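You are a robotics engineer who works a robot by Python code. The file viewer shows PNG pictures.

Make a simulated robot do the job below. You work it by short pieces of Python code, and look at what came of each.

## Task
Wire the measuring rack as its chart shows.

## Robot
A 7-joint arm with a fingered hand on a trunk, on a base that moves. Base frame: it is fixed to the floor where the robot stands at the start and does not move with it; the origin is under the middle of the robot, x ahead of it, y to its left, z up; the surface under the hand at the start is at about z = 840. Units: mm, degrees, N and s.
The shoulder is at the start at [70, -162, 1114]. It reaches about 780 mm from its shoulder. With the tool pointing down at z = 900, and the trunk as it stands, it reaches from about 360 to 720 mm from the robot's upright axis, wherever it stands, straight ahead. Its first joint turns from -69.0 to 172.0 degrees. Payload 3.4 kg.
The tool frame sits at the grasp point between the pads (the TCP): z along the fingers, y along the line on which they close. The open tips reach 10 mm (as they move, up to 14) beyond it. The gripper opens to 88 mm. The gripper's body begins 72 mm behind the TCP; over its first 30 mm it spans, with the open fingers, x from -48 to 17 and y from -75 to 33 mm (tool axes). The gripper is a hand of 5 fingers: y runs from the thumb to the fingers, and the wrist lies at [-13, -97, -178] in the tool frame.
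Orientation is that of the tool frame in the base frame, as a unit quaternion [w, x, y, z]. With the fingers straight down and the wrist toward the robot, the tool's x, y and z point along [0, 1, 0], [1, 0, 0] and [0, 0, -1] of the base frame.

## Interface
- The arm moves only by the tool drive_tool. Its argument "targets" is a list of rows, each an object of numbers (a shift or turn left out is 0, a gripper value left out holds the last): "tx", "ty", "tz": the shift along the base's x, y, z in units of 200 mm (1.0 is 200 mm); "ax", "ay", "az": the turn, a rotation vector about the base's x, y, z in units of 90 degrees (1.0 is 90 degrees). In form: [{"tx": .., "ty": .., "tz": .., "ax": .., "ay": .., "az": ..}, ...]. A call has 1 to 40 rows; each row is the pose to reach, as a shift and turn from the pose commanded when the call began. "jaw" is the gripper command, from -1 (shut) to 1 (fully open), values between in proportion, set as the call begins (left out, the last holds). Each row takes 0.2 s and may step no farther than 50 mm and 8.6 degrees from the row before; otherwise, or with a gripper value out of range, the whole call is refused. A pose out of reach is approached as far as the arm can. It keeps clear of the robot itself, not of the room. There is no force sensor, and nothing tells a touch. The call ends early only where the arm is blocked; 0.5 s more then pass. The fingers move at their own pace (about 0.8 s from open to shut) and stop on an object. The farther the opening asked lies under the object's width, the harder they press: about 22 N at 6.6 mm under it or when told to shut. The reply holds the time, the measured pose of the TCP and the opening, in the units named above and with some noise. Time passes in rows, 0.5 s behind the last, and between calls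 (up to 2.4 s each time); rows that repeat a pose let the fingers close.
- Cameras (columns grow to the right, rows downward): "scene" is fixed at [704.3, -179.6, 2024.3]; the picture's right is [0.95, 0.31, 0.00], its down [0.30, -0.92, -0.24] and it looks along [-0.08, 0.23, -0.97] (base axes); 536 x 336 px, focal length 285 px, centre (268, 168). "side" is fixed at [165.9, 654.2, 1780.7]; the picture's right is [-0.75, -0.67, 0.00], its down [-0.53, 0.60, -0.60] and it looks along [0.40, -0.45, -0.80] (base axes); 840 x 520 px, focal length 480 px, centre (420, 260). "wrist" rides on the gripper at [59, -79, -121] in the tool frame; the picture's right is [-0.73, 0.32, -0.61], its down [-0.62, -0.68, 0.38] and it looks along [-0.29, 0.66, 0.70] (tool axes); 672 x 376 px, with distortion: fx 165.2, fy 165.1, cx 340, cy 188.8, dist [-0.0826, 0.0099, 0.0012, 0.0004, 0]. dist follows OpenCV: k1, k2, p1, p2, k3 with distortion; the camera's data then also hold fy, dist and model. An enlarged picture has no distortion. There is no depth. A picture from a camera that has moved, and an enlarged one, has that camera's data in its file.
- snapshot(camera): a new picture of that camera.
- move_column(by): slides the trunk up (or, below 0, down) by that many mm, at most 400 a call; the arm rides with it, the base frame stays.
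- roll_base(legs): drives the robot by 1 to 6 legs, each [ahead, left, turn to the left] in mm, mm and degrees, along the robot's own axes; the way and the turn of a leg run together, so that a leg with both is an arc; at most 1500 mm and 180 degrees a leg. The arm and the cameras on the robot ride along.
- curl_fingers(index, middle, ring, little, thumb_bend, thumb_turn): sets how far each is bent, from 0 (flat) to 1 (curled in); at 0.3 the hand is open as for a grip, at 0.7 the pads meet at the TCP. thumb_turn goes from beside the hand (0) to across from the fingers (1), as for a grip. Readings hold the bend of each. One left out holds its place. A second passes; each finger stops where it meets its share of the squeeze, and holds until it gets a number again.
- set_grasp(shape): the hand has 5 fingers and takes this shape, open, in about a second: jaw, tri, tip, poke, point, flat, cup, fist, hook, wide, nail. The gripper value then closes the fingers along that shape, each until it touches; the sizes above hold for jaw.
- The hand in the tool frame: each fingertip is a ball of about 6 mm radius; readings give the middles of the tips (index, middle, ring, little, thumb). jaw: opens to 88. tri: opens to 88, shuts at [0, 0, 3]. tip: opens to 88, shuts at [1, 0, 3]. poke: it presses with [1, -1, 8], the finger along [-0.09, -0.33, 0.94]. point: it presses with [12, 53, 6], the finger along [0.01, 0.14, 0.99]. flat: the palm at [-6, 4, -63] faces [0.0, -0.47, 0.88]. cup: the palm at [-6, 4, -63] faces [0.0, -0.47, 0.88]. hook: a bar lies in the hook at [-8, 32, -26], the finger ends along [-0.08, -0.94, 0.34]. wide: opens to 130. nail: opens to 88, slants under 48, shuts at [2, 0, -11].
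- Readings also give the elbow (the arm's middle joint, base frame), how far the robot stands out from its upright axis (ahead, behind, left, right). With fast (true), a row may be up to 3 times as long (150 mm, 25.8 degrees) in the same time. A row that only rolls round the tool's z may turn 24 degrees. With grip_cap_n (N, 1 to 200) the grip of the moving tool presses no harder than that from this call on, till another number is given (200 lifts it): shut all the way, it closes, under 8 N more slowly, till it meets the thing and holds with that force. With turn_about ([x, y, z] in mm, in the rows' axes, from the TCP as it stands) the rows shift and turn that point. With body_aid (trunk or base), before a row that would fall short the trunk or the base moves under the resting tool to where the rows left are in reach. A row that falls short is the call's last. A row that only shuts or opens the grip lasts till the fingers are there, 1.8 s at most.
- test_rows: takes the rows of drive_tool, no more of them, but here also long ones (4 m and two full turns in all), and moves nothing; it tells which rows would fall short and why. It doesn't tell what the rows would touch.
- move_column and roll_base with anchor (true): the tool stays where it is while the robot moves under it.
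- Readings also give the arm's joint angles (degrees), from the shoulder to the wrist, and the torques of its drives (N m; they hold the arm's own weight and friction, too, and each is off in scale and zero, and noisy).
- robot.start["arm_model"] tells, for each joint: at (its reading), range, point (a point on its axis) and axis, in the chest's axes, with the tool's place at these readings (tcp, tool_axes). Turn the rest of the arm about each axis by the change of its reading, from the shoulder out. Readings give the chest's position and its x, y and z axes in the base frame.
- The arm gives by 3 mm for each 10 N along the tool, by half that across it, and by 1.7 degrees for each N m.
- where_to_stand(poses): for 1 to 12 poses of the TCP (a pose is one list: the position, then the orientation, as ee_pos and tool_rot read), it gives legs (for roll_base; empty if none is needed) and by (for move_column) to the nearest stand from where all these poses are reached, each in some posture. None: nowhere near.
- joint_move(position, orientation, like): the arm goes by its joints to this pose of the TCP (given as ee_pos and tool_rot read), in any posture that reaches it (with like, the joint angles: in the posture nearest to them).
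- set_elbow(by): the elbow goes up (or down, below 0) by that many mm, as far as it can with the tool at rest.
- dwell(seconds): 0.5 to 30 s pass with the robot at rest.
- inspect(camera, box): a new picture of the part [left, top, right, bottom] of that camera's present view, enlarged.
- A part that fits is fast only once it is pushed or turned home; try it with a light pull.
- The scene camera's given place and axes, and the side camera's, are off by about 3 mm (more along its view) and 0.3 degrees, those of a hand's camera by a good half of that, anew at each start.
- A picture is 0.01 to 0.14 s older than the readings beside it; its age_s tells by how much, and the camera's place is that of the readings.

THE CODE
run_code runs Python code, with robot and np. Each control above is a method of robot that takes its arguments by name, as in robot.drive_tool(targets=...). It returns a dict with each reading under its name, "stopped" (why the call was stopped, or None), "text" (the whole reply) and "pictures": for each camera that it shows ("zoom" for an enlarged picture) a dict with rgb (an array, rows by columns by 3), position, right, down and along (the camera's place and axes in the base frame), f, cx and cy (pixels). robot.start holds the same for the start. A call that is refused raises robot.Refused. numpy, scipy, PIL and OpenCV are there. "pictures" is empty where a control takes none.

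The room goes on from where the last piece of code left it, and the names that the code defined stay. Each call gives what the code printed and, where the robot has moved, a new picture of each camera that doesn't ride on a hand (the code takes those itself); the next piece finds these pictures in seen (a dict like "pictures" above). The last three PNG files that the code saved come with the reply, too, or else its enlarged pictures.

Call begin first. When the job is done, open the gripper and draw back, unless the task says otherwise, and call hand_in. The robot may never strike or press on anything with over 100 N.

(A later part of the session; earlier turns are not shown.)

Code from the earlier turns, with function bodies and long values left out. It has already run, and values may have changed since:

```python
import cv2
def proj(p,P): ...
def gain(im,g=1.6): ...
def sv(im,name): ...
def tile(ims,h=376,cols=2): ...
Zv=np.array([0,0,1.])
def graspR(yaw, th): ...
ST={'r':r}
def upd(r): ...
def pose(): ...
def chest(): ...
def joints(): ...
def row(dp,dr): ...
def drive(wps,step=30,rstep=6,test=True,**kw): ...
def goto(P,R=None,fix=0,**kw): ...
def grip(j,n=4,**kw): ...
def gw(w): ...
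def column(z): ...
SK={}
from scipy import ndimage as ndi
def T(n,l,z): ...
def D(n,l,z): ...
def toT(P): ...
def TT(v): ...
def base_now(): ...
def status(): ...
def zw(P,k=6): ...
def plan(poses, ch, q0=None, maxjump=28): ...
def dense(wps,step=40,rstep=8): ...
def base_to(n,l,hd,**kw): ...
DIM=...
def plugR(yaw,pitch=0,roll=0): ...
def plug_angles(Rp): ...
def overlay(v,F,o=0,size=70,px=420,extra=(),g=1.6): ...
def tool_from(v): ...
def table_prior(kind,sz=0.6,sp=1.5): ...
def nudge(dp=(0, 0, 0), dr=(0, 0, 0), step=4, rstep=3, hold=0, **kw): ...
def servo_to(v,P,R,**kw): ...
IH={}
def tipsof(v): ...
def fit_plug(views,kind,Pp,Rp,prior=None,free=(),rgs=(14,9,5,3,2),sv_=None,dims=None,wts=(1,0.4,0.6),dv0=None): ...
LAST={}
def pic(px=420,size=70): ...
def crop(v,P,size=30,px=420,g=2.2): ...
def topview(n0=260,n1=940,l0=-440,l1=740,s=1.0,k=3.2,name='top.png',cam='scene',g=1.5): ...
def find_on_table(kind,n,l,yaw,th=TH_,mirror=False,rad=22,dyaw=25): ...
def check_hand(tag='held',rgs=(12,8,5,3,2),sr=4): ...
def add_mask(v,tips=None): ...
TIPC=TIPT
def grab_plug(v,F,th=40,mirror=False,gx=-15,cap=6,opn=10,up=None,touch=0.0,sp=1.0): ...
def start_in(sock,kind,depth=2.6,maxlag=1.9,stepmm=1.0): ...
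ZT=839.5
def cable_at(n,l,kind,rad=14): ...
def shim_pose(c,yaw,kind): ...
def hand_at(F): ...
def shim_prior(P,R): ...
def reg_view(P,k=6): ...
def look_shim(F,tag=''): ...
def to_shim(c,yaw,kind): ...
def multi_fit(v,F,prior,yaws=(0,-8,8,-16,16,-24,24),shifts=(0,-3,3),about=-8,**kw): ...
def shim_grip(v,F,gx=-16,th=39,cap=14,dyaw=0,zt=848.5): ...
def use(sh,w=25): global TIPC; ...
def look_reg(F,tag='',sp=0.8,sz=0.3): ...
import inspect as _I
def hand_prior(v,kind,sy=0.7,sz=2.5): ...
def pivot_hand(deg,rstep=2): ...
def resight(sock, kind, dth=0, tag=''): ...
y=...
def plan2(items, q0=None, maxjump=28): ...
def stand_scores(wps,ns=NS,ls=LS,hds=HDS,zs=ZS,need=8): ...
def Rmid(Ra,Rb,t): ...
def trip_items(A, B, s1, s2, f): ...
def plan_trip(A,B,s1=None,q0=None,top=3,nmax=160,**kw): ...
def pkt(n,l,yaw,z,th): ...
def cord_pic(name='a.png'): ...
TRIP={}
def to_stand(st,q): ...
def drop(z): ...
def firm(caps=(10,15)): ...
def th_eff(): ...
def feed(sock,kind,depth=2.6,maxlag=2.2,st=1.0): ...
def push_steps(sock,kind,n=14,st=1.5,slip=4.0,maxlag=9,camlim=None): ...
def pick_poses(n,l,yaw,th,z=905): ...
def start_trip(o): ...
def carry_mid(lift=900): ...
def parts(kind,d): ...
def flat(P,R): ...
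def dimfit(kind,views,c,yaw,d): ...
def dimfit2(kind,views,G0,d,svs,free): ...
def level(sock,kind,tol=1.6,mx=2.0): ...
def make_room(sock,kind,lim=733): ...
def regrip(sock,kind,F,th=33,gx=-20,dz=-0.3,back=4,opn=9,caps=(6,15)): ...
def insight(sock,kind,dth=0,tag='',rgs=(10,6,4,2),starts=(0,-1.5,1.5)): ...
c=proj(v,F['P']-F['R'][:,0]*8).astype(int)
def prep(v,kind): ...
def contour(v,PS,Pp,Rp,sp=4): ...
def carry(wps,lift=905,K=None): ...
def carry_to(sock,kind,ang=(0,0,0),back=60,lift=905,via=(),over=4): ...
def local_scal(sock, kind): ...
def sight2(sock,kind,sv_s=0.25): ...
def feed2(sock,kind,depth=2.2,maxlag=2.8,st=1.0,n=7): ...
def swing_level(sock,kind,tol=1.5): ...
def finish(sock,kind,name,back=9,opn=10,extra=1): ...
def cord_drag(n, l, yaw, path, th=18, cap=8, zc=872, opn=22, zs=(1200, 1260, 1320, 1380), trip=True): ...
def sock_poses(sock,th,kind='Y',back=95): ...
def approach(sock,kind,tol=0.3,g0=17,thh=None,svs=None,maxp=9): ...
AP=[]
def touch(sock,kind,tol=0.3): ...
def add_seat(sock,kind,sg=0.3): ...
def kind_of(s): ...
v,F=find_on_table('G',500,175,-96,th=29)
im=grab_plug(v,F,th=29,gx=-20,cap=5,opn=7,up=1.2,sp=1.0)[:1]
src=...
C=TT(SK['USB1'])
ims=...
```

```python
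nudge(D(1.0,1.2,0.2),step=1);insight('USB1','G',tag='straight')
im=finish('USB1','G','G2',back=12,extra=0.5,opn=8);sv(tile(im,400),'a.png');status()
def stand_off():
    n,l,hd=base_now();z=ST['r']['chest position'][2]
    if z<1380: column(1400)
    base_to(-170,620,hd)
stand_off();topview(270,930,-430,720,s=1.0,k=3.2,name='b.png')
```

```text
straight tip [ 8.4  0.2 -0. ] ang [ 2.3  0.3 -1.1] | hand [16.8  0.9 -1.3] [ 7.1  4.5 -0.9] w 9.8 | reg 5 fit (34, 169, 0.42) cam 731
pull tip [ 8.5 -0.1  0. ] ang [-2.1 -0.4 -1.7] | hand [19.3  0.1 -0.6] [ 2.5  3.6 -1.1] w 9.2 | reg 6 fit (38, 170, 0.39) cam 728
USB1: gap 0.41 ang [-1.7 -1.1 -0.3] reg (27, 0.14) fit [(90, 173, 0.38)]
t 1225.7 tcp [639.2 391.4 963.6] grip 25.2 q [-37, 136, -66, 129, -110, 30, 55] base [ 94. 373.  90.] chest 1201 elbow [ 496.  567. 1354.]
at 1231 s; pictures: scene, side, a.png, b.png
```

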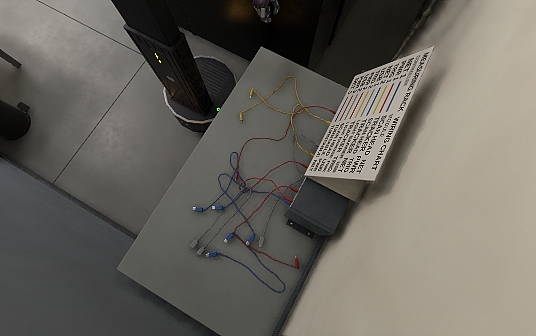

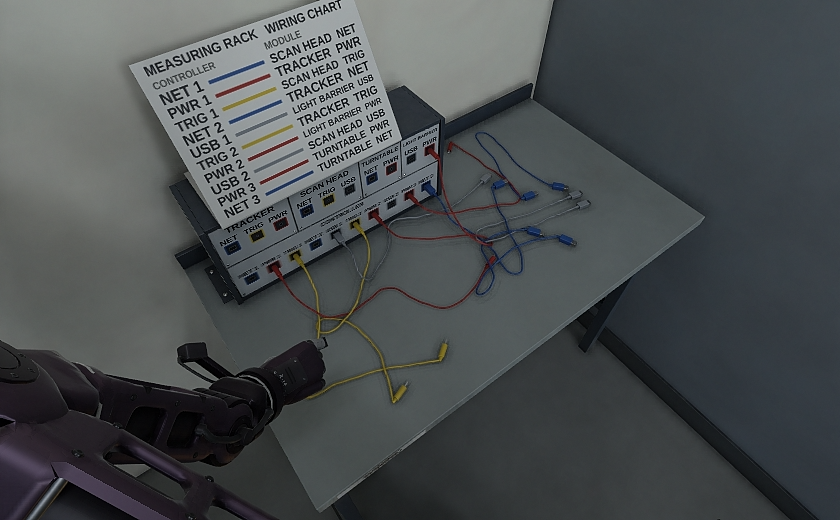

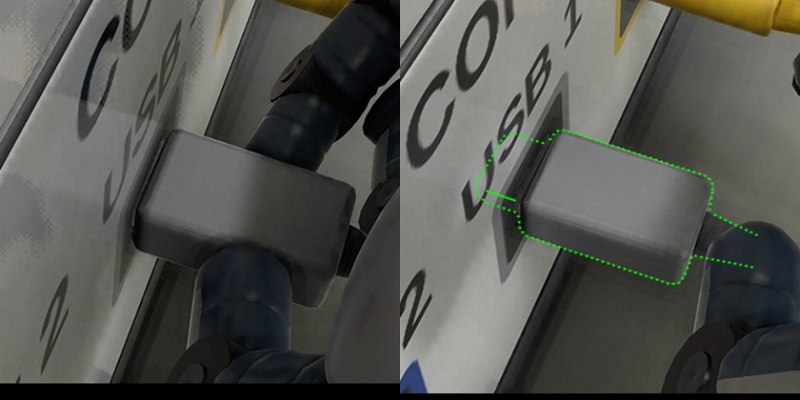

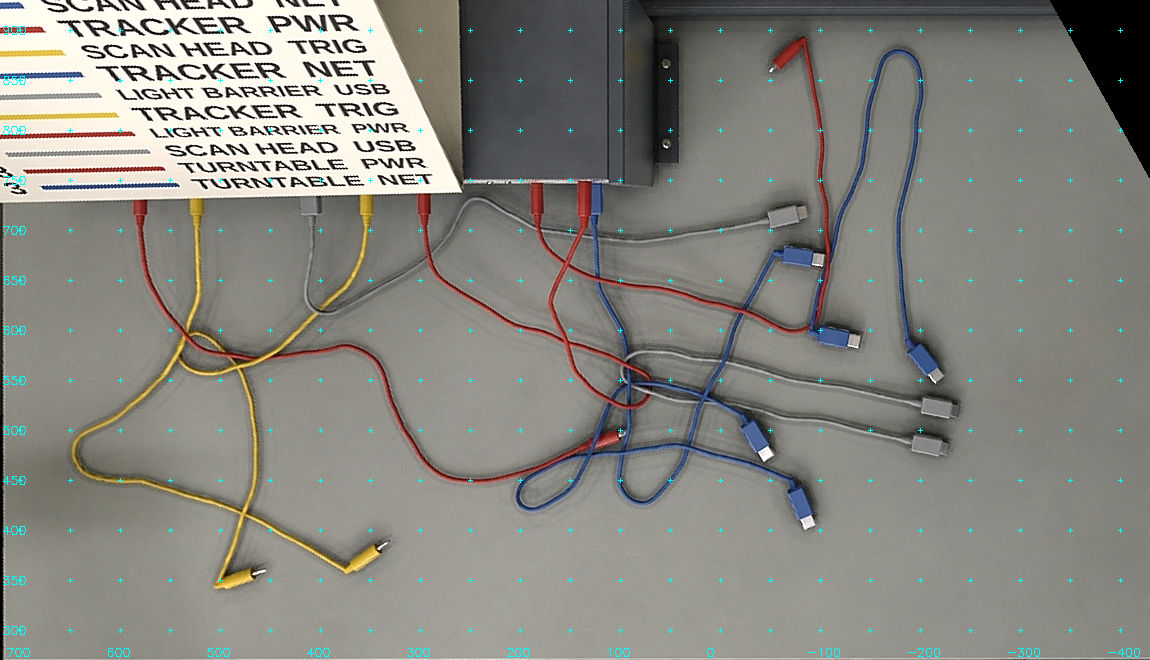

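```python
use('nail',27)
o=plan_trip(pick_poses(522,-215,-95,29),sock_poses('USB2',28),nmax=120,zs=(1200,1260,1320,1380))
start_trip(o)
topview(440,720,-300,-20,s=0.4,k=6,name='b.png',g=1.7)
drive([pkt(560,-172,-95,885,22)],step=25)
v=zw(T(560,-200,845),3.2);im=gain(v['rgb'],1.8).copy()
for X in [T(560,-172,842),T(560,-240,842),T(595,-172,842)]:
    u=proj(v,X);cv2.drawMarker(im,(int(u[0]),int(u[1])),(255,0,255),cv2.MARKER_CROSS,9,1)
sv(im,'a.png')
```

```text
28.0 [  95  -50   90 1200] [  40  120   90 1200] via [616. -82. 895.] [-10, 117, -118, 101, 0, 53, -9] [-38, 108, -41, 79, -92, 52, 13]
28.3 [  95   60   75 1200] [  40  240   75 1200] via [616. -87. 895.] [-27, 116, -104, 96, 1, 51, -18] [-37, 111, -36, 88, -108, 53, 19]
29.5 [  95   60   75 1200] [  95  300   75 1200] via [ 589. -117.  895.] [-27, 116, -104, 96, 1, 51, -18] [-26, 113, -58, 105, -122, 48, 38]
trip [  95  -50   90 1200] [  40  120   90 1200] 28
t 1243.3 tcp [ 523.2 -216.3  973.3] grip 26.6 q [-11, 117, -117, 102, 0, 53, -10] base [ 97. -51.  91.] chest 1201 elbow [ 545.   32. 1317.]
at 1245 s; pictures: scene, side, b.png, a.png
```

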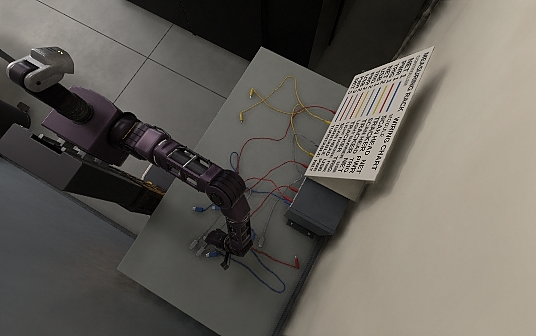

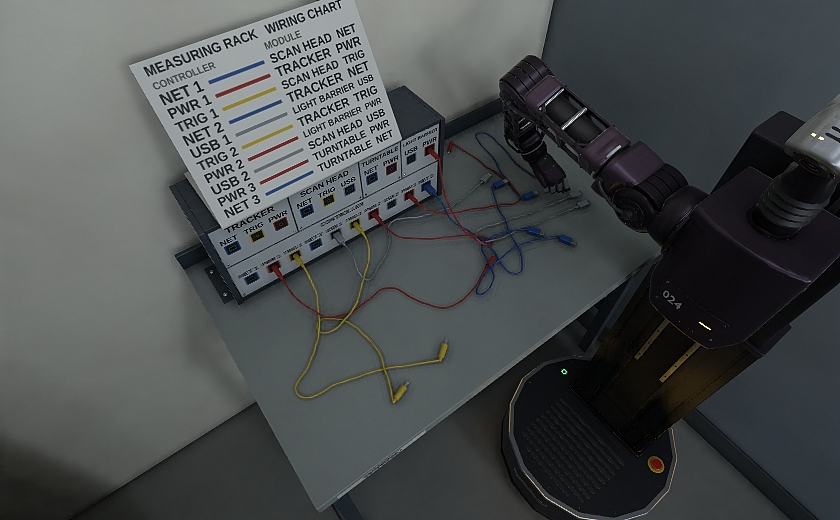

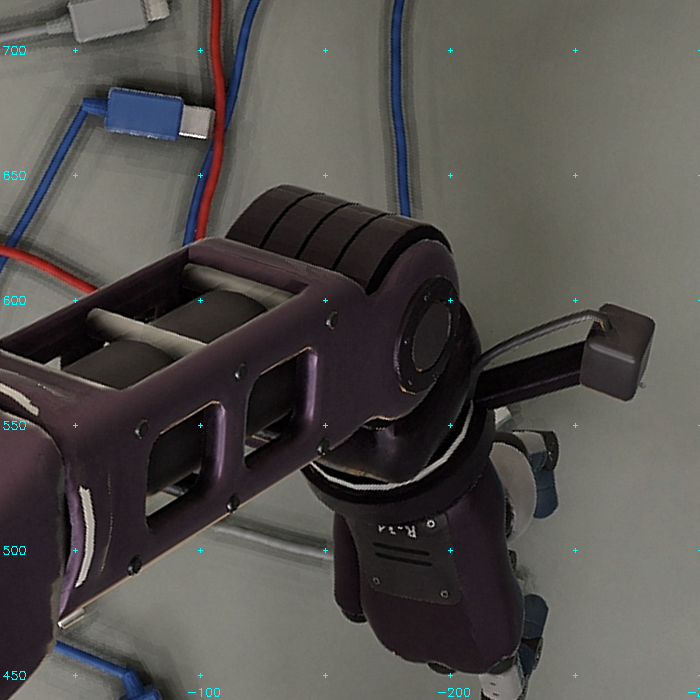

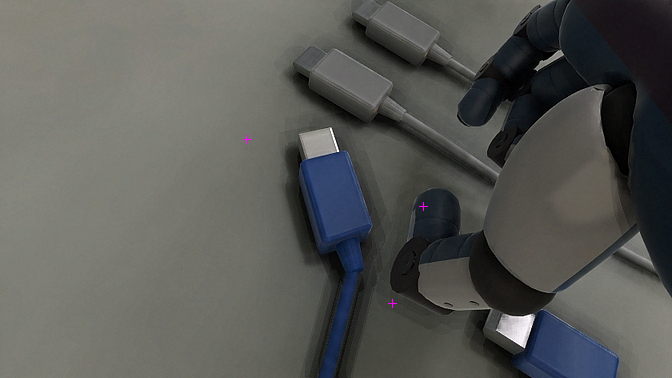

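```python
grip(gw(3),n=4,grip_cap_n=8)
drive([pkt(563,-170,-95,850.5,22)],step=6);drive([pkt(575,-245,-95,850.5,22)],step=6);drive([pkt(572,-238,-95,890,22)],step=10)
use('nail',26)
v,F=find_on_table('G',522,-215,-95,th=29)
sv(overlay(v,F,extra=tipsof(v),size=100,px=500),'a.png')
```

```text
found 0.0 [ 521.03 -230.54  846.19] [-101.     0.5    1.7] [(163, 173, 0.09)]
at 1256 s; pictures: scene, side, a.png
```

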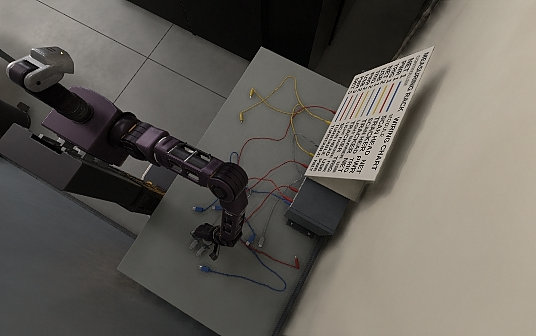

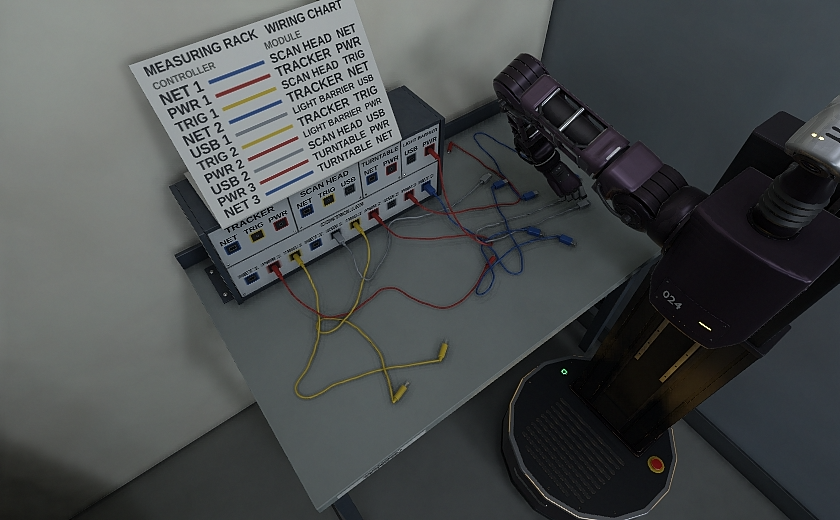

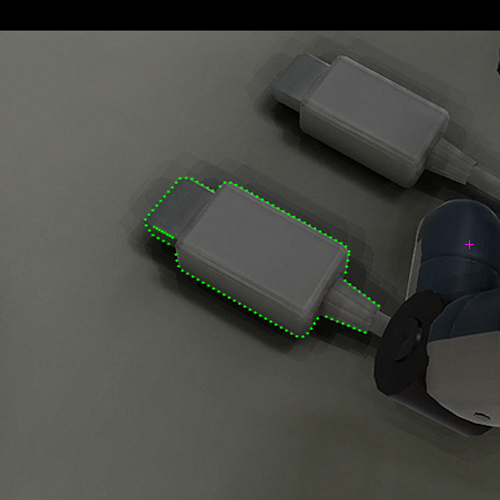

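```python
im=grab_plug(v,F,th=29,gx=-20,cap=5,opn=7,up=1.2,sp=1.0)[:1]
im.append(firm((14,)));print(th_eff())
im.append(carry_to('USB2','G',via=[pkt(470,0,-55,915,29),pkt(465,170,-25,920,29),pkt(560,235,-5,920,29)],lift=905,back=60,over=14));status();sv(tile(im,400,3),'a.png');print(th_eff())
topview(380,800,-280,400,s=0.7,k=4,name='b.png')
```

```text
over axis from tips [19.3  0.3 -8.2] plug [ 521.  -230.6  846. ] [-101.2    0.1    1.2] dyaw 0.2 w 25.3 [(106, 170, 0.25)]
at axis from tips [19.8 -0.1 -7.4] plug [ 520.5 -230.3  846.3] [-101.1   -0.     1.2] dyaw -0.5 w 25.5 [(108, 169, 0.25)]
shut axis from tips [20.1  1.1 -7.3] plug [ 519.6 -229.6  846.3] [-100.3   -0.1   -2.5] dyaw 0.6 w 21.0 [(54, 171, 0.57)]
held axis from tips [20.  -1.7 -8. ] plug [ 519.4 -230.   846.6] [-102.1    0.6    2.6] dyaw -1.2 w 16.8 [(101, 171, 0.14)]
cap14 axis from tips [20.8 -1.1 -8.4] plug [ 520.2 -230.3  846.2] [-102.8   -1.2    1.5] dyaw -2.0 w 14.9 [(106, 171, 0.22)]
30.229572077154167
carried axis from tips [ 23.2  -1.  -10.2] plug [677.8 222.8 907.4] [ -5.3 -12.   -1.6] dyaw -7.3 w 13.0 [(94, 164, 0.31)]
t 1284.3 tcp [662.5 225.6 912.8] grip 13.0 q [-39, 124, -49, 102, -91, 44, 26] base [ 40. 119.  90.] chest 1199 elbow [ 474.  298. 1309.]
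42.60043210175822
at 1284 s; pictures: scene, side, a.png, b.png
```

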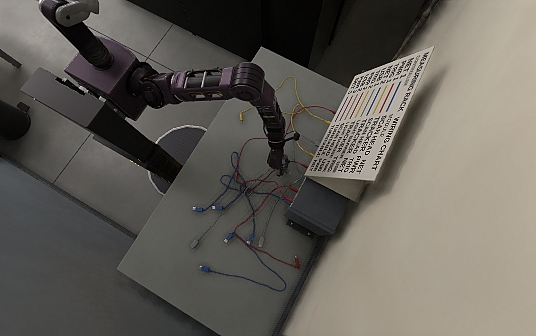

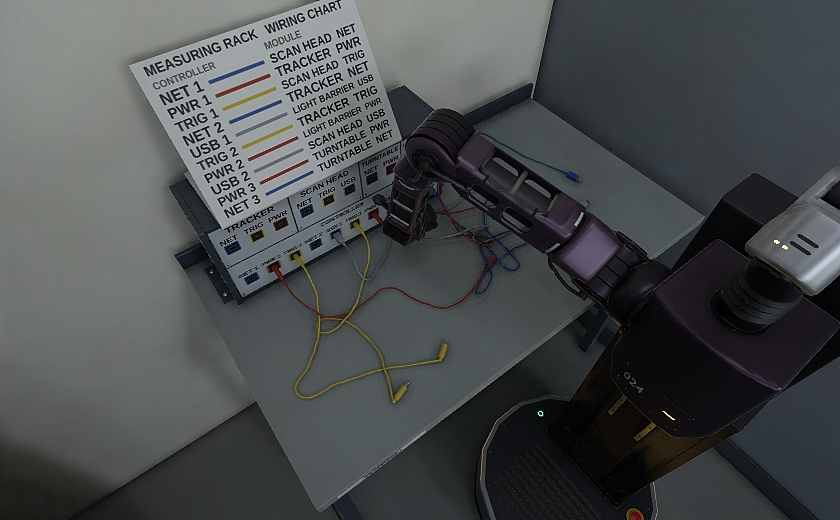

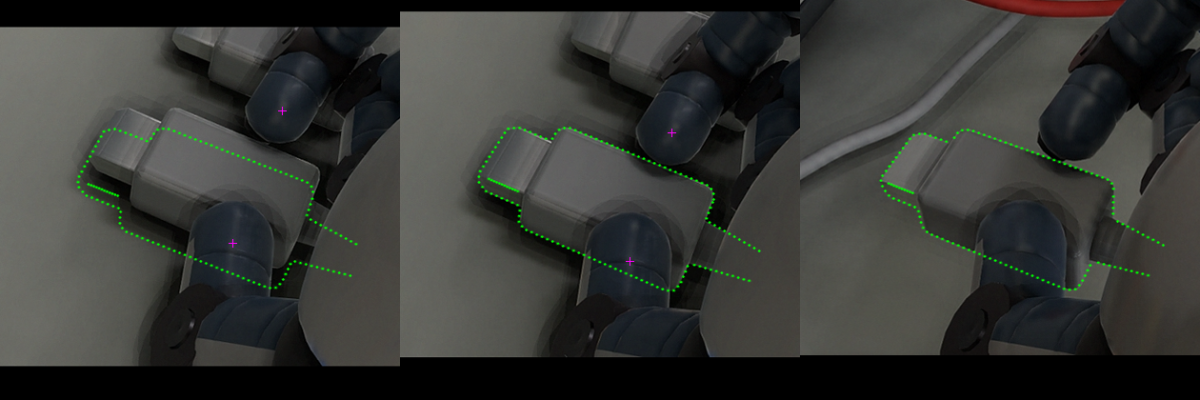

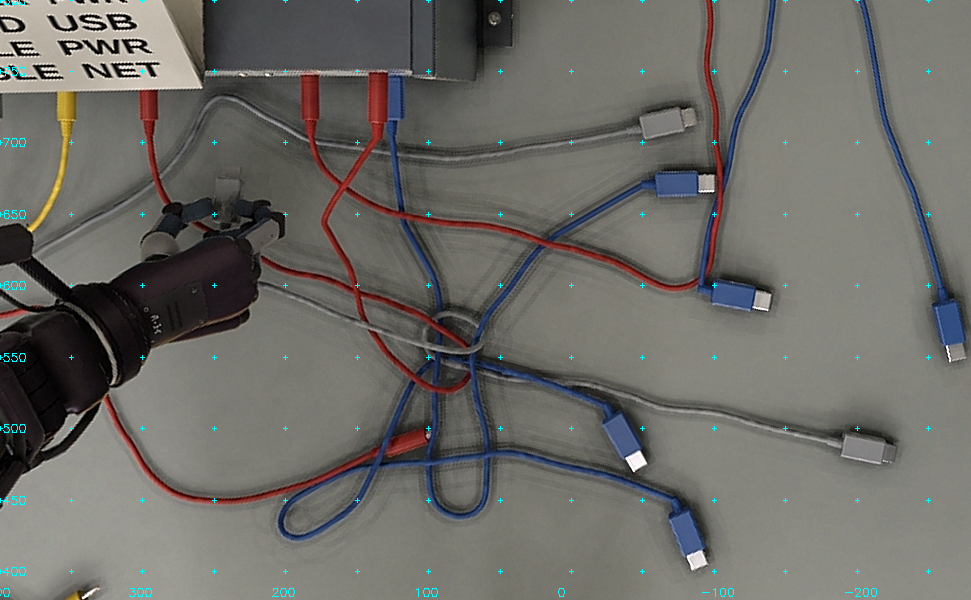

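```python
w=[pkt(580,235,30,900,27),pkt(530,245,65,875,24),pkt(530,245,65,858,24)]
print(plan(dense([pose()]+w),chest(),joints())[0])
drive(w,step=10,rstep=4);IH['a2'],IH['B2']=IH['a'],IH['B'];v,F=check_hand('low',sr=8);im=[overlay(v,F)]
zlow=min(toT(F['P']+F['R']@np.array([x,0,-5.9]))[2] for x in (0,-30));print('lowest',zlow)
nudge([0,0,-(np.clip(zlow-ZT,0,6)+1.5)],step=1.5)
grip(gw(26),n=4,grip_cap_n=200);nudge([0,0,35],step=8)
c=toT(F['P']-F['R'][:,0]*15);y=plug_angles(F['R'])[0]
v,F=find_on_table('G',c[0],c[1],y,th=29);im.append(overlay(v,F,size=110));sv(tile(im,420),'a.png');status()
```

```text
-10
would fall short: row 16, 17, 18, 19, 20 (row 16: joint 5 at its end (1 is at the shoulder); short by 7.0 mm and 4.0 degrees; another posture of the arm reaches the last pose; with body_aid the robot looks for a place from which the rows are in reach)
fingertips at the last pose, as now bent (base frame): [[578.0, 135.0, 857.0], [552.0, 124.0, 889.0], [541.0, 114.0, 888.0], [534.0, 106.0, 888.0], [558.0, 151.0, 857.0]]
Traceback (most recent call last):
  File "code186", line 3, in <module>
    drive(w,step=10,rstep=4);IH['a2'],IH['B2']=IH['a'],IH['B'];v,F=check_hand('low',sr=8);im=[overlay(v,F)]
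    ~~~~~^^^^^^^^^^^^^^^^^^^
  File "code12", line 37, in drive
    if not t.startswith('every row is in reach'): print(t); raise RuntimeError('not in reach')
                                                            ^^^^^^^^^^^^^^^^^^^^^^^^^^^^^^^^^^
RuntimeError: not in reach
at 1284 s; pictures: scene, side
```

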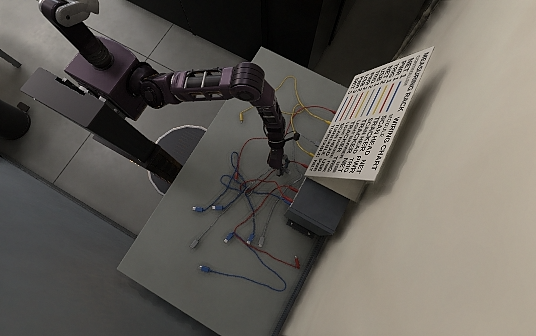

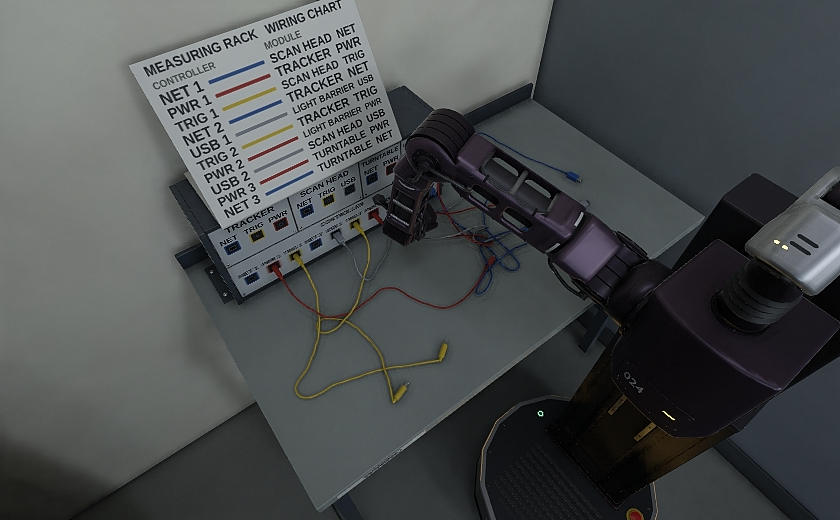

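```python
w=[pkt(590,245,8,900,28),pkt(555,255,12,875,26),pkt(555,255,12,859,26)]
drive(w,step=10,rstep=4);IH['a2'],IH['B2']=IH['a'],IH['B'];v,F=check_hand('low',sr=8);im=[overlay(v,F)]
zlow=min(toT(F['P']+F['R']@np.array([x,0,-5.9]))[2] for x in (0,-30));print('lowest',zlow)
nudge([0,0,-(np.clip(zlow-ZT,0,6)+1.5)],step=1.5)
grip(gw(26),n=4,grip_cap_n=200);nudge([0,0,35],step=8)
c=toT(F['P']-F['R'][:,0]*15);y=plug_angles(F['R'])[0]
v,F=find_on_table('G',c[0],c[1],y,th=29);im.append(overlay(v,F,size=110));sv(tile(im,420),'a.png');status()
```

```text
low axis from tips [ 20.8  -1.2 -10.5] plug [573.8 256.7 846.8] [11.  -6.2 -0.9] dyaw -0.8 w 13.5 [(111, 172, 0.19)]
lowest 840.958692121571
found 0.0 [574.29 255.06 845.42] [11.7  1.6 -3.8] [(24, 175, 1.36)]
t 1294.2 tcp [531.5 235.  883.2] grip 27.2 q [-41, 119, -36, 130, -118, 61, 58] base [ 40. 119.  90.] chest 1198 elbow [ 479.  293. 1288.]
at 1294 s; pictures: scene, side, a.png
```

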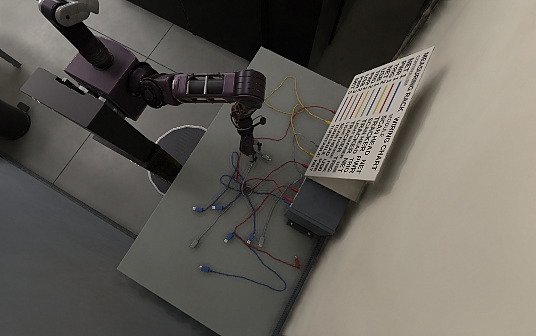

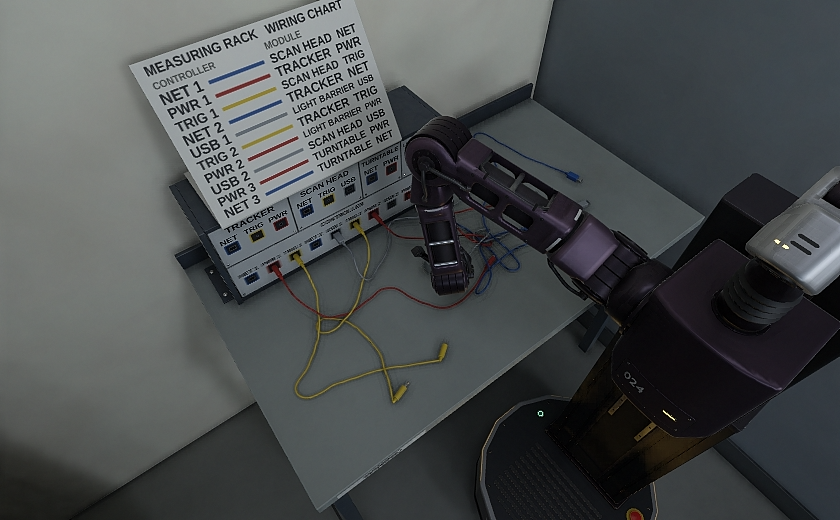

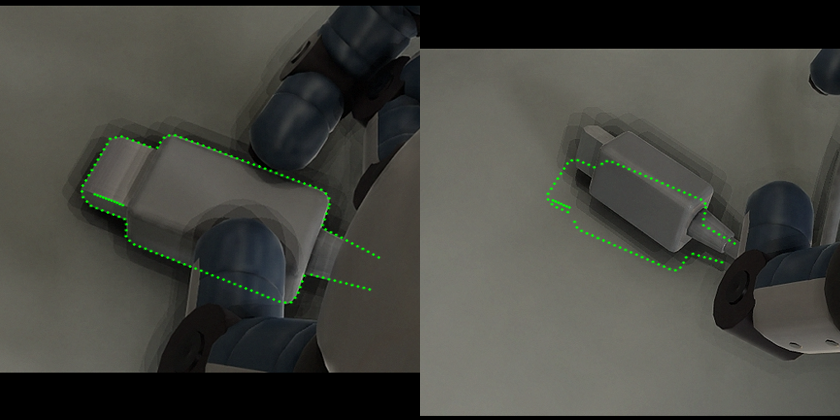

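```python
def side_prior(P,R): return [((P-R[:,0]*15)[2]-ZT-8.5)/0.7,np.degrees(R[2,0])/2,np.degrees(R[2,2])/4]
v=add_mask(zw(T(562,247,848),5));best=None
for dl in (-6,-9,-12):
    for yw in (0,6,12):
        G=fit_plug([v],'G',T(574,256+dl,848),plugR(yw,0,90),prior=side_prior,rgs=(14,9,5,3,2))
        if best is None or G['info'][0][0]>best['info'][0][0]: best=G
G=best;print(toT(G['P']).round(1),plug_angles(G['R']).round(1),G['info'])
v2=zw(T(540,230,845),2.2)
sv(tile([overlay(v,G,size=80,g=2.2),gain(v2['rgb'],2)],420),'a.png')
```

```text
[575.2 246.9 849.9] [ -2.4  -4.8 116.7] [(147, 166, 0.23)]
at 1294 s; pictures: a.png
```

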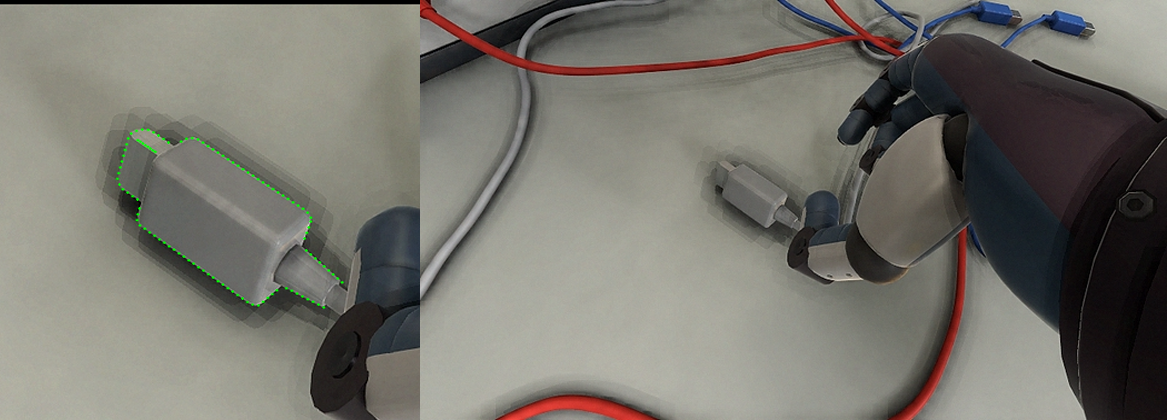

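```python
grip(gw(3),n=4,grip_cap_n=8)
drive([pkt(566,272,0,880,18),pkt(566,272,0,854,18)],step=8);drive([pkt(566,252,0,854,18)],step=3);drive([pkt(566,256,0,885,18)],step=8)
use('nail',26)
drive([pkt(530,225,0,890,29)],step=10)
v=add_mask(zw(T(560,238,846),4.5));best=None
for dl in (228,233,238,243):
    for yw in (-16,-8,0):
        G=fit_plug([v],'G',T(574,dl,845.5),plugR(yw),prior=table_prior('G',1,3),rgs=(14,9,5,3,2))
        if best is None or G['info'][0][0]>best['info'][0][0]: best=G
F=best;print(toT(F['P']).round(1),plug_angles(F['R']).round(1),F['info']);sv(overlay(v,F,size=90,g=2.2),'a.png')
```

```text
[573.4 222.5 845.8] [-22.5   1.   -0.2] [(36, 164, 0.09)]
at 1306 s; pictures: scene, side, a.png
```

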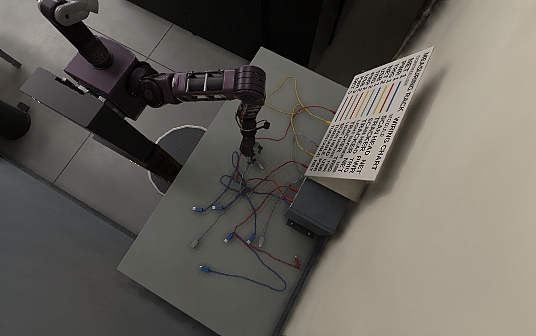

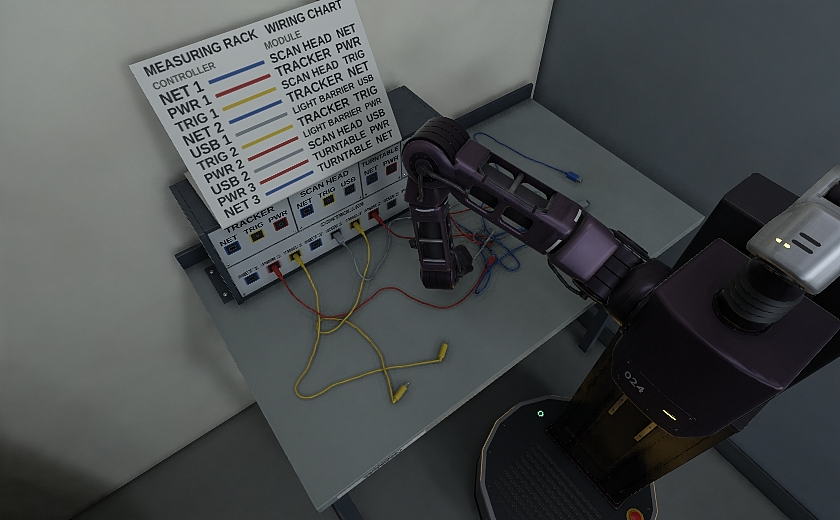

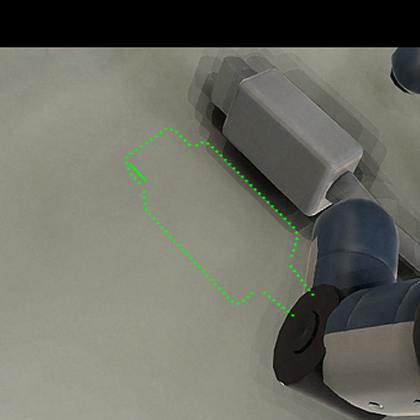

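```python
def rest_prior(kind):
    PS=parts(kind,DIM[kind])[0]
    def f(P,R): return [((PS@R.T+P)[:,2].min()-ZT)/0.8,np.degrees(R[2,0])/4]
    return f
def search_box(v,kind,n,l,yaw,rad=10,dyaw=16,rolls=(0,30,60,90,120,150),top=8,st=3.3):
    d=DIM[kind];PS=parts(kind,d);c=[]
    for ro in rolls:
        hz=abs(np.cos(np.radians(ro)))*d['h']/2+abs(np.sin(np.radians(ro)))*d['w']/2-0.6*abs(np.sin(np.radians(2*ro)))
        for y in yaw+np.arange(-dyaw,dyaw+1,8):
            R=plugR(y,0,ro);P0=T(n,l,ZT+hz)+R[:,0]*15;Cn=contour(v,PS,P0,R,sp=7);Cn=Cn[Cn[:,0]!=1]
            im,ch=prep(v,kind);key='_e'+kind
            if key not in v:
                src=im if ch is None else np.dstack([ch,im.mean(-1)*0.5]);gx=ndi.gaussian_filter(src,(2.5,2.5,0),order=(0,1,0));gy=ndi.gaussian_filter(src,(2.5,2.5,0),order=(1,0,0));v[key]=(gx,gy)
            gx,gy=v[key];u0=proj(v,P0)
            for dn in np.arange(-rad,rad+.1,st/2):
                for dl in np.arange(-rad,rad+.1,st/2):
                    uv=np.round(Cn[:,4:6]+proj(v,P0+D(dn,dl,0))-u0).astype(int);uv[:,0]=np.clip(uv[:,0],0,gx.shape[1]-1);uv[:,1]=np.clip(uv[:,1],0,gx.shape[0]-1)
                    g=np.linalg.norm(gx[uv[:,1],uv[:,0]]*Cn[:,6:7]+gy[uv[:,1],uv[:,0]]*Cn[:,7:8],axis=1)
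                    if 'mask' in v: g=g*(v['mask'][uv[:,1],uv[:,0]]==0)
                    c.append((np.minimum(g,4).mean(),P0+D(dn,dl,0),R))
    c.sort(key=lambda x:-x[0]);out=[fit_plug([v],kind,P,R,prior=rest_prior(kind),rgs=(12,8,5,3,2)) for _,P,R in c[:top]]
    G=max(out,key=lambda G:G['info'][0][0]);print('found',toT(G['P']).round(1),plug_angles(G['R']).round(1),G['info']);return G
drive([pkt(505,195,-10,890,29)],step=10)
v=add_mask(zw(T(552,205,846),4.5));F=search_box(v,'G',555,203,-22,rad=12)
v2=zw(T(540,200,845),2.2)
sv(tile([overlay(v,F,size=80,g=2.2),gain(v2['rgb'],2)],420),'a.png')
```

```text
found [568.2 198.5 846.4] [-23.    2.5   2.9] [(104, 176, 0.44)]
at 1308 s; pictures: scene, side, a.png
```

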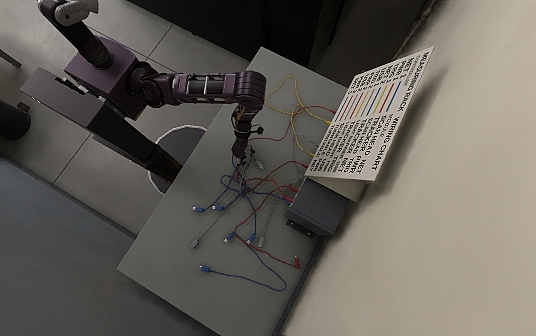

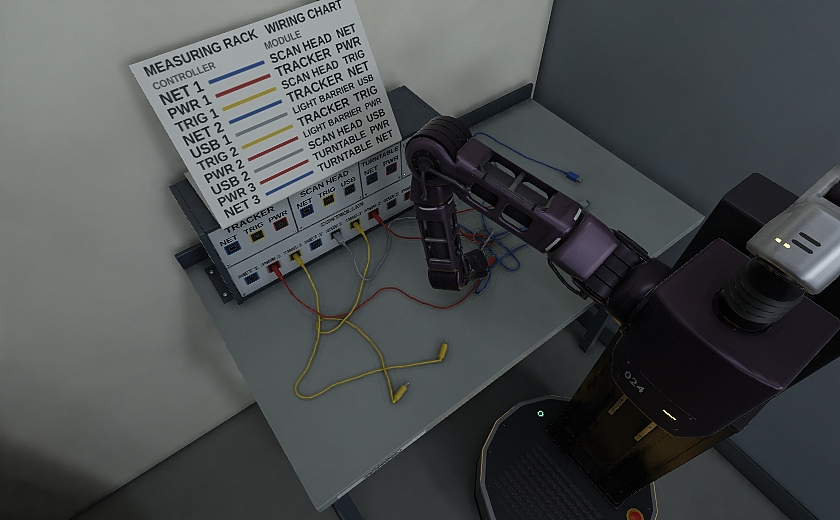

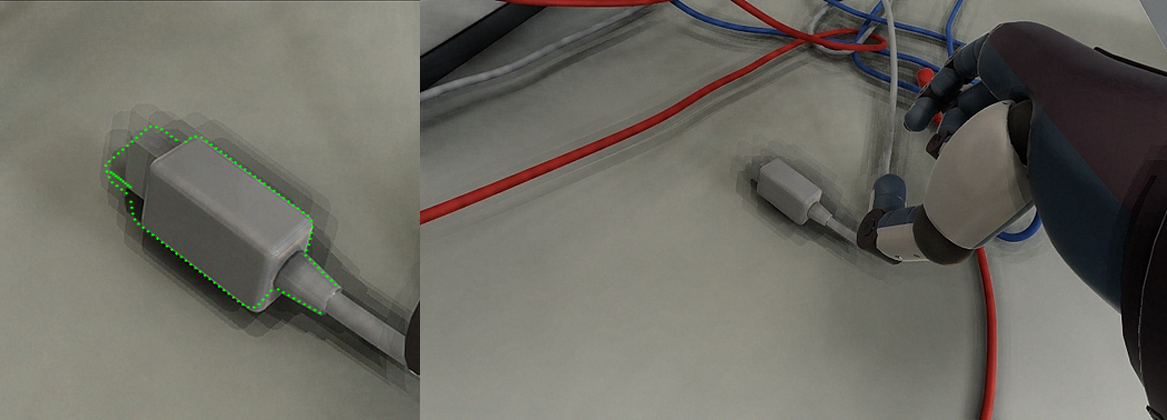

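```python
F=search_box(v,'G',555,204,-22,rad=7,rolls=(75,90,105,120))
im=[overlay(v,F,size=80,g=2.2)]
y=plug_angles(F['R'])[0];a=plugR(y)[:,0];b=plugR(y)[:,1];c=F['P']-a*8
def at(X,z,yaw,th): t=toT(X);return pkt(t[0],t[1],yaw,z,th)
grip(gw(3),n=4,grip_cap_n=8)
drive([at(c+b*24,882,y,18),at(c+b*24,854,y,18)],step=8);drive([at(c+b*5,854,y,18)],step=3);drive([at(c+b*9,885,y,18)],step=8)
use('nail',26)
drive([at(c-a*42-b*30,890,y,29)],step=10);upd(robot.dwell(seconds=1))
t=toT(c-a*7-b*17);v=add_mask(zw(T(t[0],t[1],846),4.0));F=search_box(v,'G',t[0],t[1],y-8,rad=12,top=12)
im.append(overlay(v,F,size=100,g=2.2));sv(tile(im,420),'a.png')
```

```text
found [566.  200.8 850.1] [-24.8  -4.5 112. ] [(142, 166, 0.15)]
found [550.9 173.7 849.8] [-32.   -4.7 114. ] [(143, 164, 0.13)]
at 1320 s; pictures: scene, side, a.png
```

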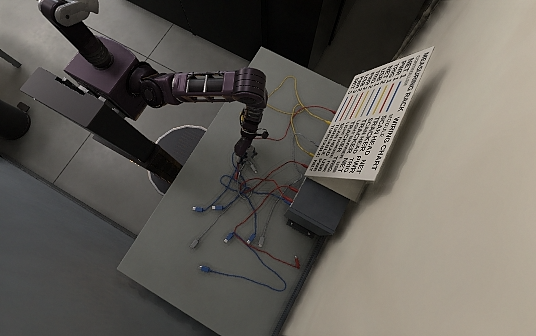

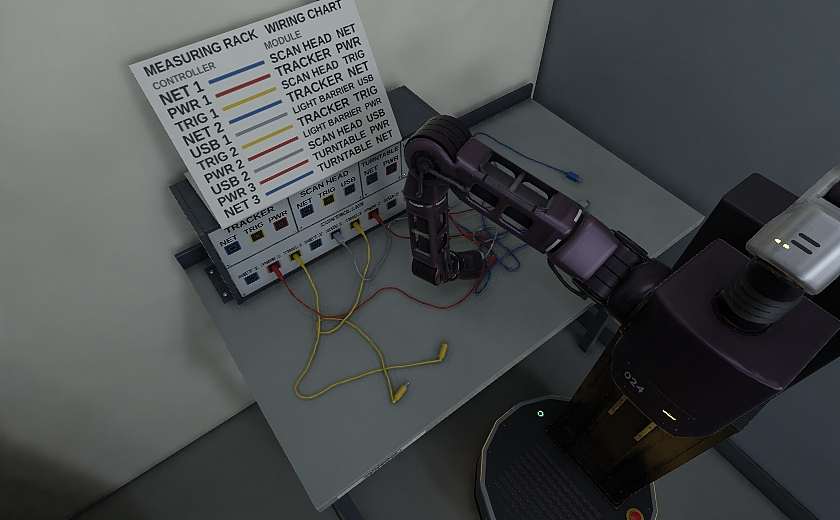

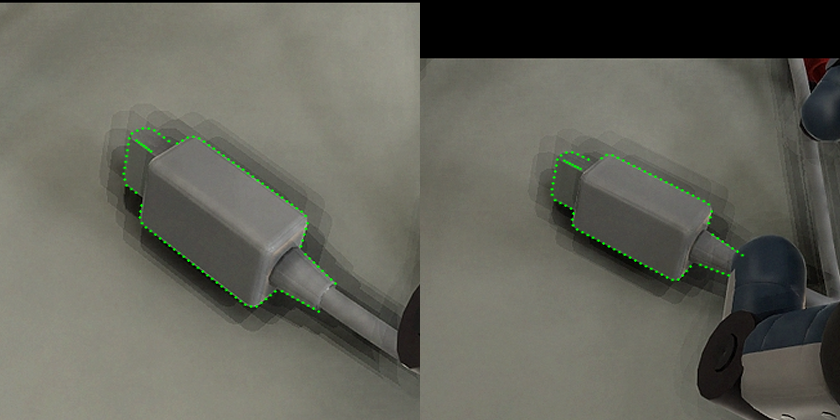

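```python
y=plug_angles(F['R'])[0];a=plugR(y)[:,0];b=plugR(y)[:,1];c0=F['P']-F['R'][:,0]*19;c0[2]=ZT
GR=graspR(y,27);print(ST['r']['fingertips'][0],ST['r']['grip_width'])
ix=np.array(ST['r']['fingertips'][0],float)
def idx(s,z): return (c0-b*s+Zv*z-GR@ix,GR)
p,R=tool_from(v);e=pose()[0]-p
drive([idx(-2,50),idx(-2,36)],step=8)
v=add_mask(zw(c0+Zv*8,6));F=fit_plug([v],'G',F['P'],F['R'],prior=rest_prior('G'));print(toT(F['P']).round(1),plug_angles(F['R']).round(1),F['info']);im=[overlay(v,F,extra=tipsof(v),g=2.2)]
c0=F['P']-F['R'][:,0]*19;c0[2]=ZT
servo_to(v,*idx(-2,30),step=2)
w=[idx(-1,27.2),idx(3,26),idx(7,23.3),idx(11,19.5)];P0=idx(-2,30)[0]
upd(robot.drive_tool(targets=[row(P-P0,np.zeros(3)) for P,_ in w]))
v=add_mask(zw(c0+Zv*8,6));im.append(crop(v,c0+Zv*8+a*6-b*5,70,420,2.2));sv(tile(im,420),'a.png');status()
```

```text
[1.6, 19.3, -9.6] 25.5
[549.6 173.9 849.4] [-32.8  -5.5 110.3] [(117, 167, 0.23)]
t 1324.0 tcp [540.9 189.  852.8] grip 25.6 q [-40, 112, -39, 107, -73, 54, 43] base [ 40. 119.  90.] chest 1199 elbow [ 496.  269. 1263.]
at 1324 s; pictures: scene, side, a.png
```

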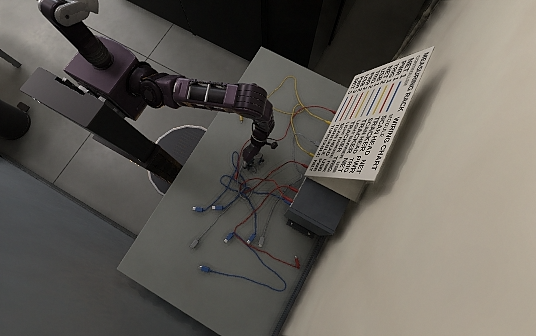

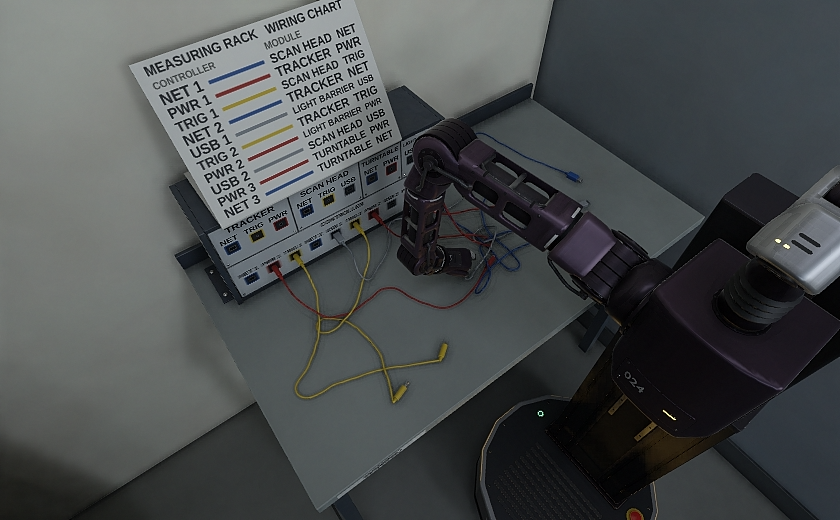

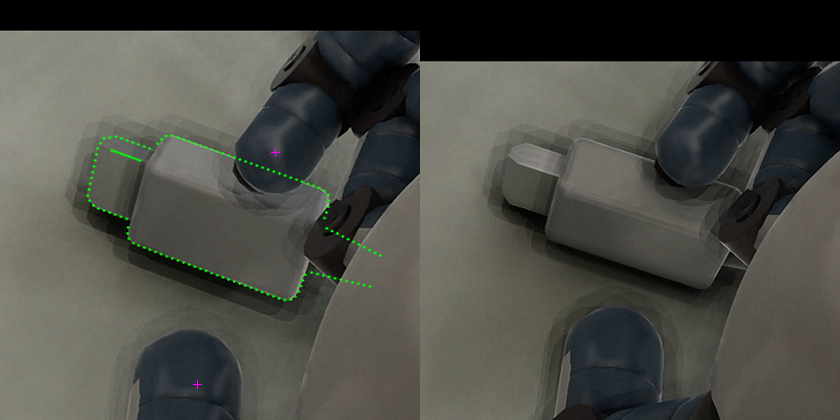

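```python
nudge([0,0,22],step=5);upd(robot.dwell(seconds=1.5))
t=toT(c0+a*4-b*8);drive([at(T(*t)-a*35-b*10,888,y,27)],step=10)
v=add_mask(zw(T(t[0],t[1],848),4.5));F=search_box(v,'G',t[0],t[1],y,rad=12,rolls=(0,80,95,110,125),top=10);im=[overlay(v,F,size=90,g=2.2)]
y=plug_angles(F['R'])[0];c=F['P']-F['R'][:,0]*17;GR=graspR(y,24);G=T(*toT(c)[:2],ZT+9.0)-GR@TIPC
servo_to(v,G+Zv*25,GR,step=8);goto(G,GR,step=4)
grip(-1,n=7,grip_cap_n=5);grip(-1,n=3,grip_cap_n=10);nudge([0,0,25],step=5);status()
p,R=pose();v=zw(p+R@TIPC,5);im.append(crop(v,p+R@TIPC,80,420,2.2));sv(tile(im,420),'a.png')
```

```text
found [546.7 172.5 850.1] [-25.5  -4.7 113.3] [(157, 176, 0.13)]
t 1336.1 tcp [533.6 178.5 862.8] grip 4.5 q [-37, 117, -46, 114, -78, 46, 42] base [ 40. 119.  90.] chest 1197 elbow [ 486.  282. 1282.]
at 1336 s; pictures: scene, side, a.png
```

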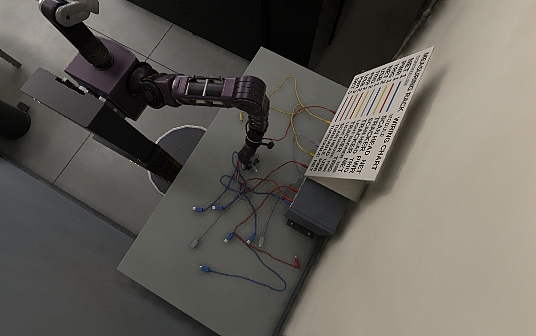

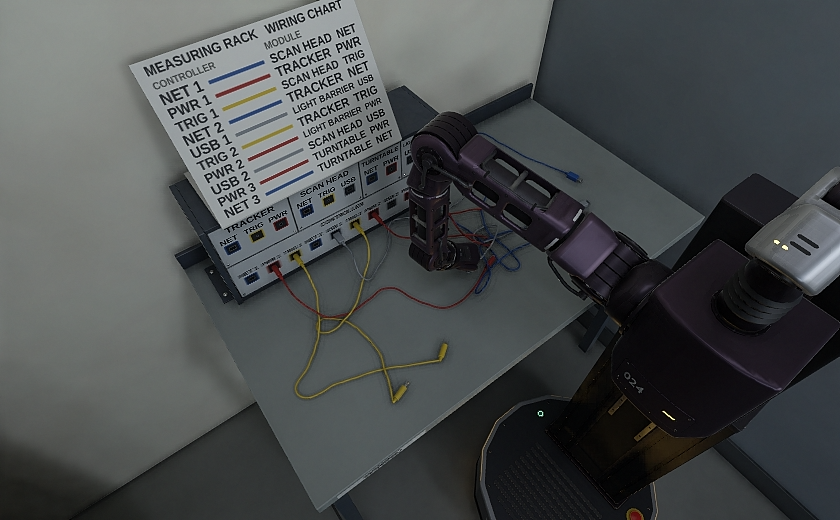

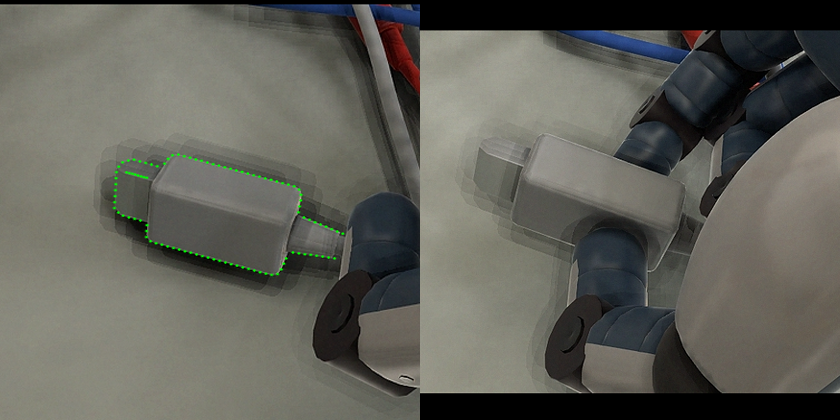

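```python
TRIP['s2']=(95,-50,90,1200)
carry([pkt(470,160,-30,915,26),pkt(470,0,-60,915,26),pkt(548,-185,-92,885,26)],lift=900)
drive([pkt(548,-188,-92,850,26)],step=4)
grip(gw(34),n=5,grip_cap_n=200);nudge([0,0,35],step=8);upd(robot.dwell(seconds=2))
drive([pkt(536,-150,-92,890,29)],step=10)
v=add_mask(zw(T(548,-190,846),4.0));F=search_box(v,'G',548,-191,-92,rad=14,top=12)
v2=zw(T(548,-150,845),2.2)
sv(tile([overlay(v,F,size=100,g=2.2),gain(v2['rgb'],2)],420),'a.png');status()
```

```text
found [ 551.6 -189.5  848.7] [-66.3   0.1 131.5] [(44, 176, 1.05)]
t 1358.8 tcp [ 536.2 -154.5  879. ] grip 34.1 q [-2, 109, -105, 99, -16, 48, 17] base [ 98. -51.  90.] chest 1198 elbow [ 561.   14. 1272.]
at 1359 s; pictures: scene, side, a.png
```

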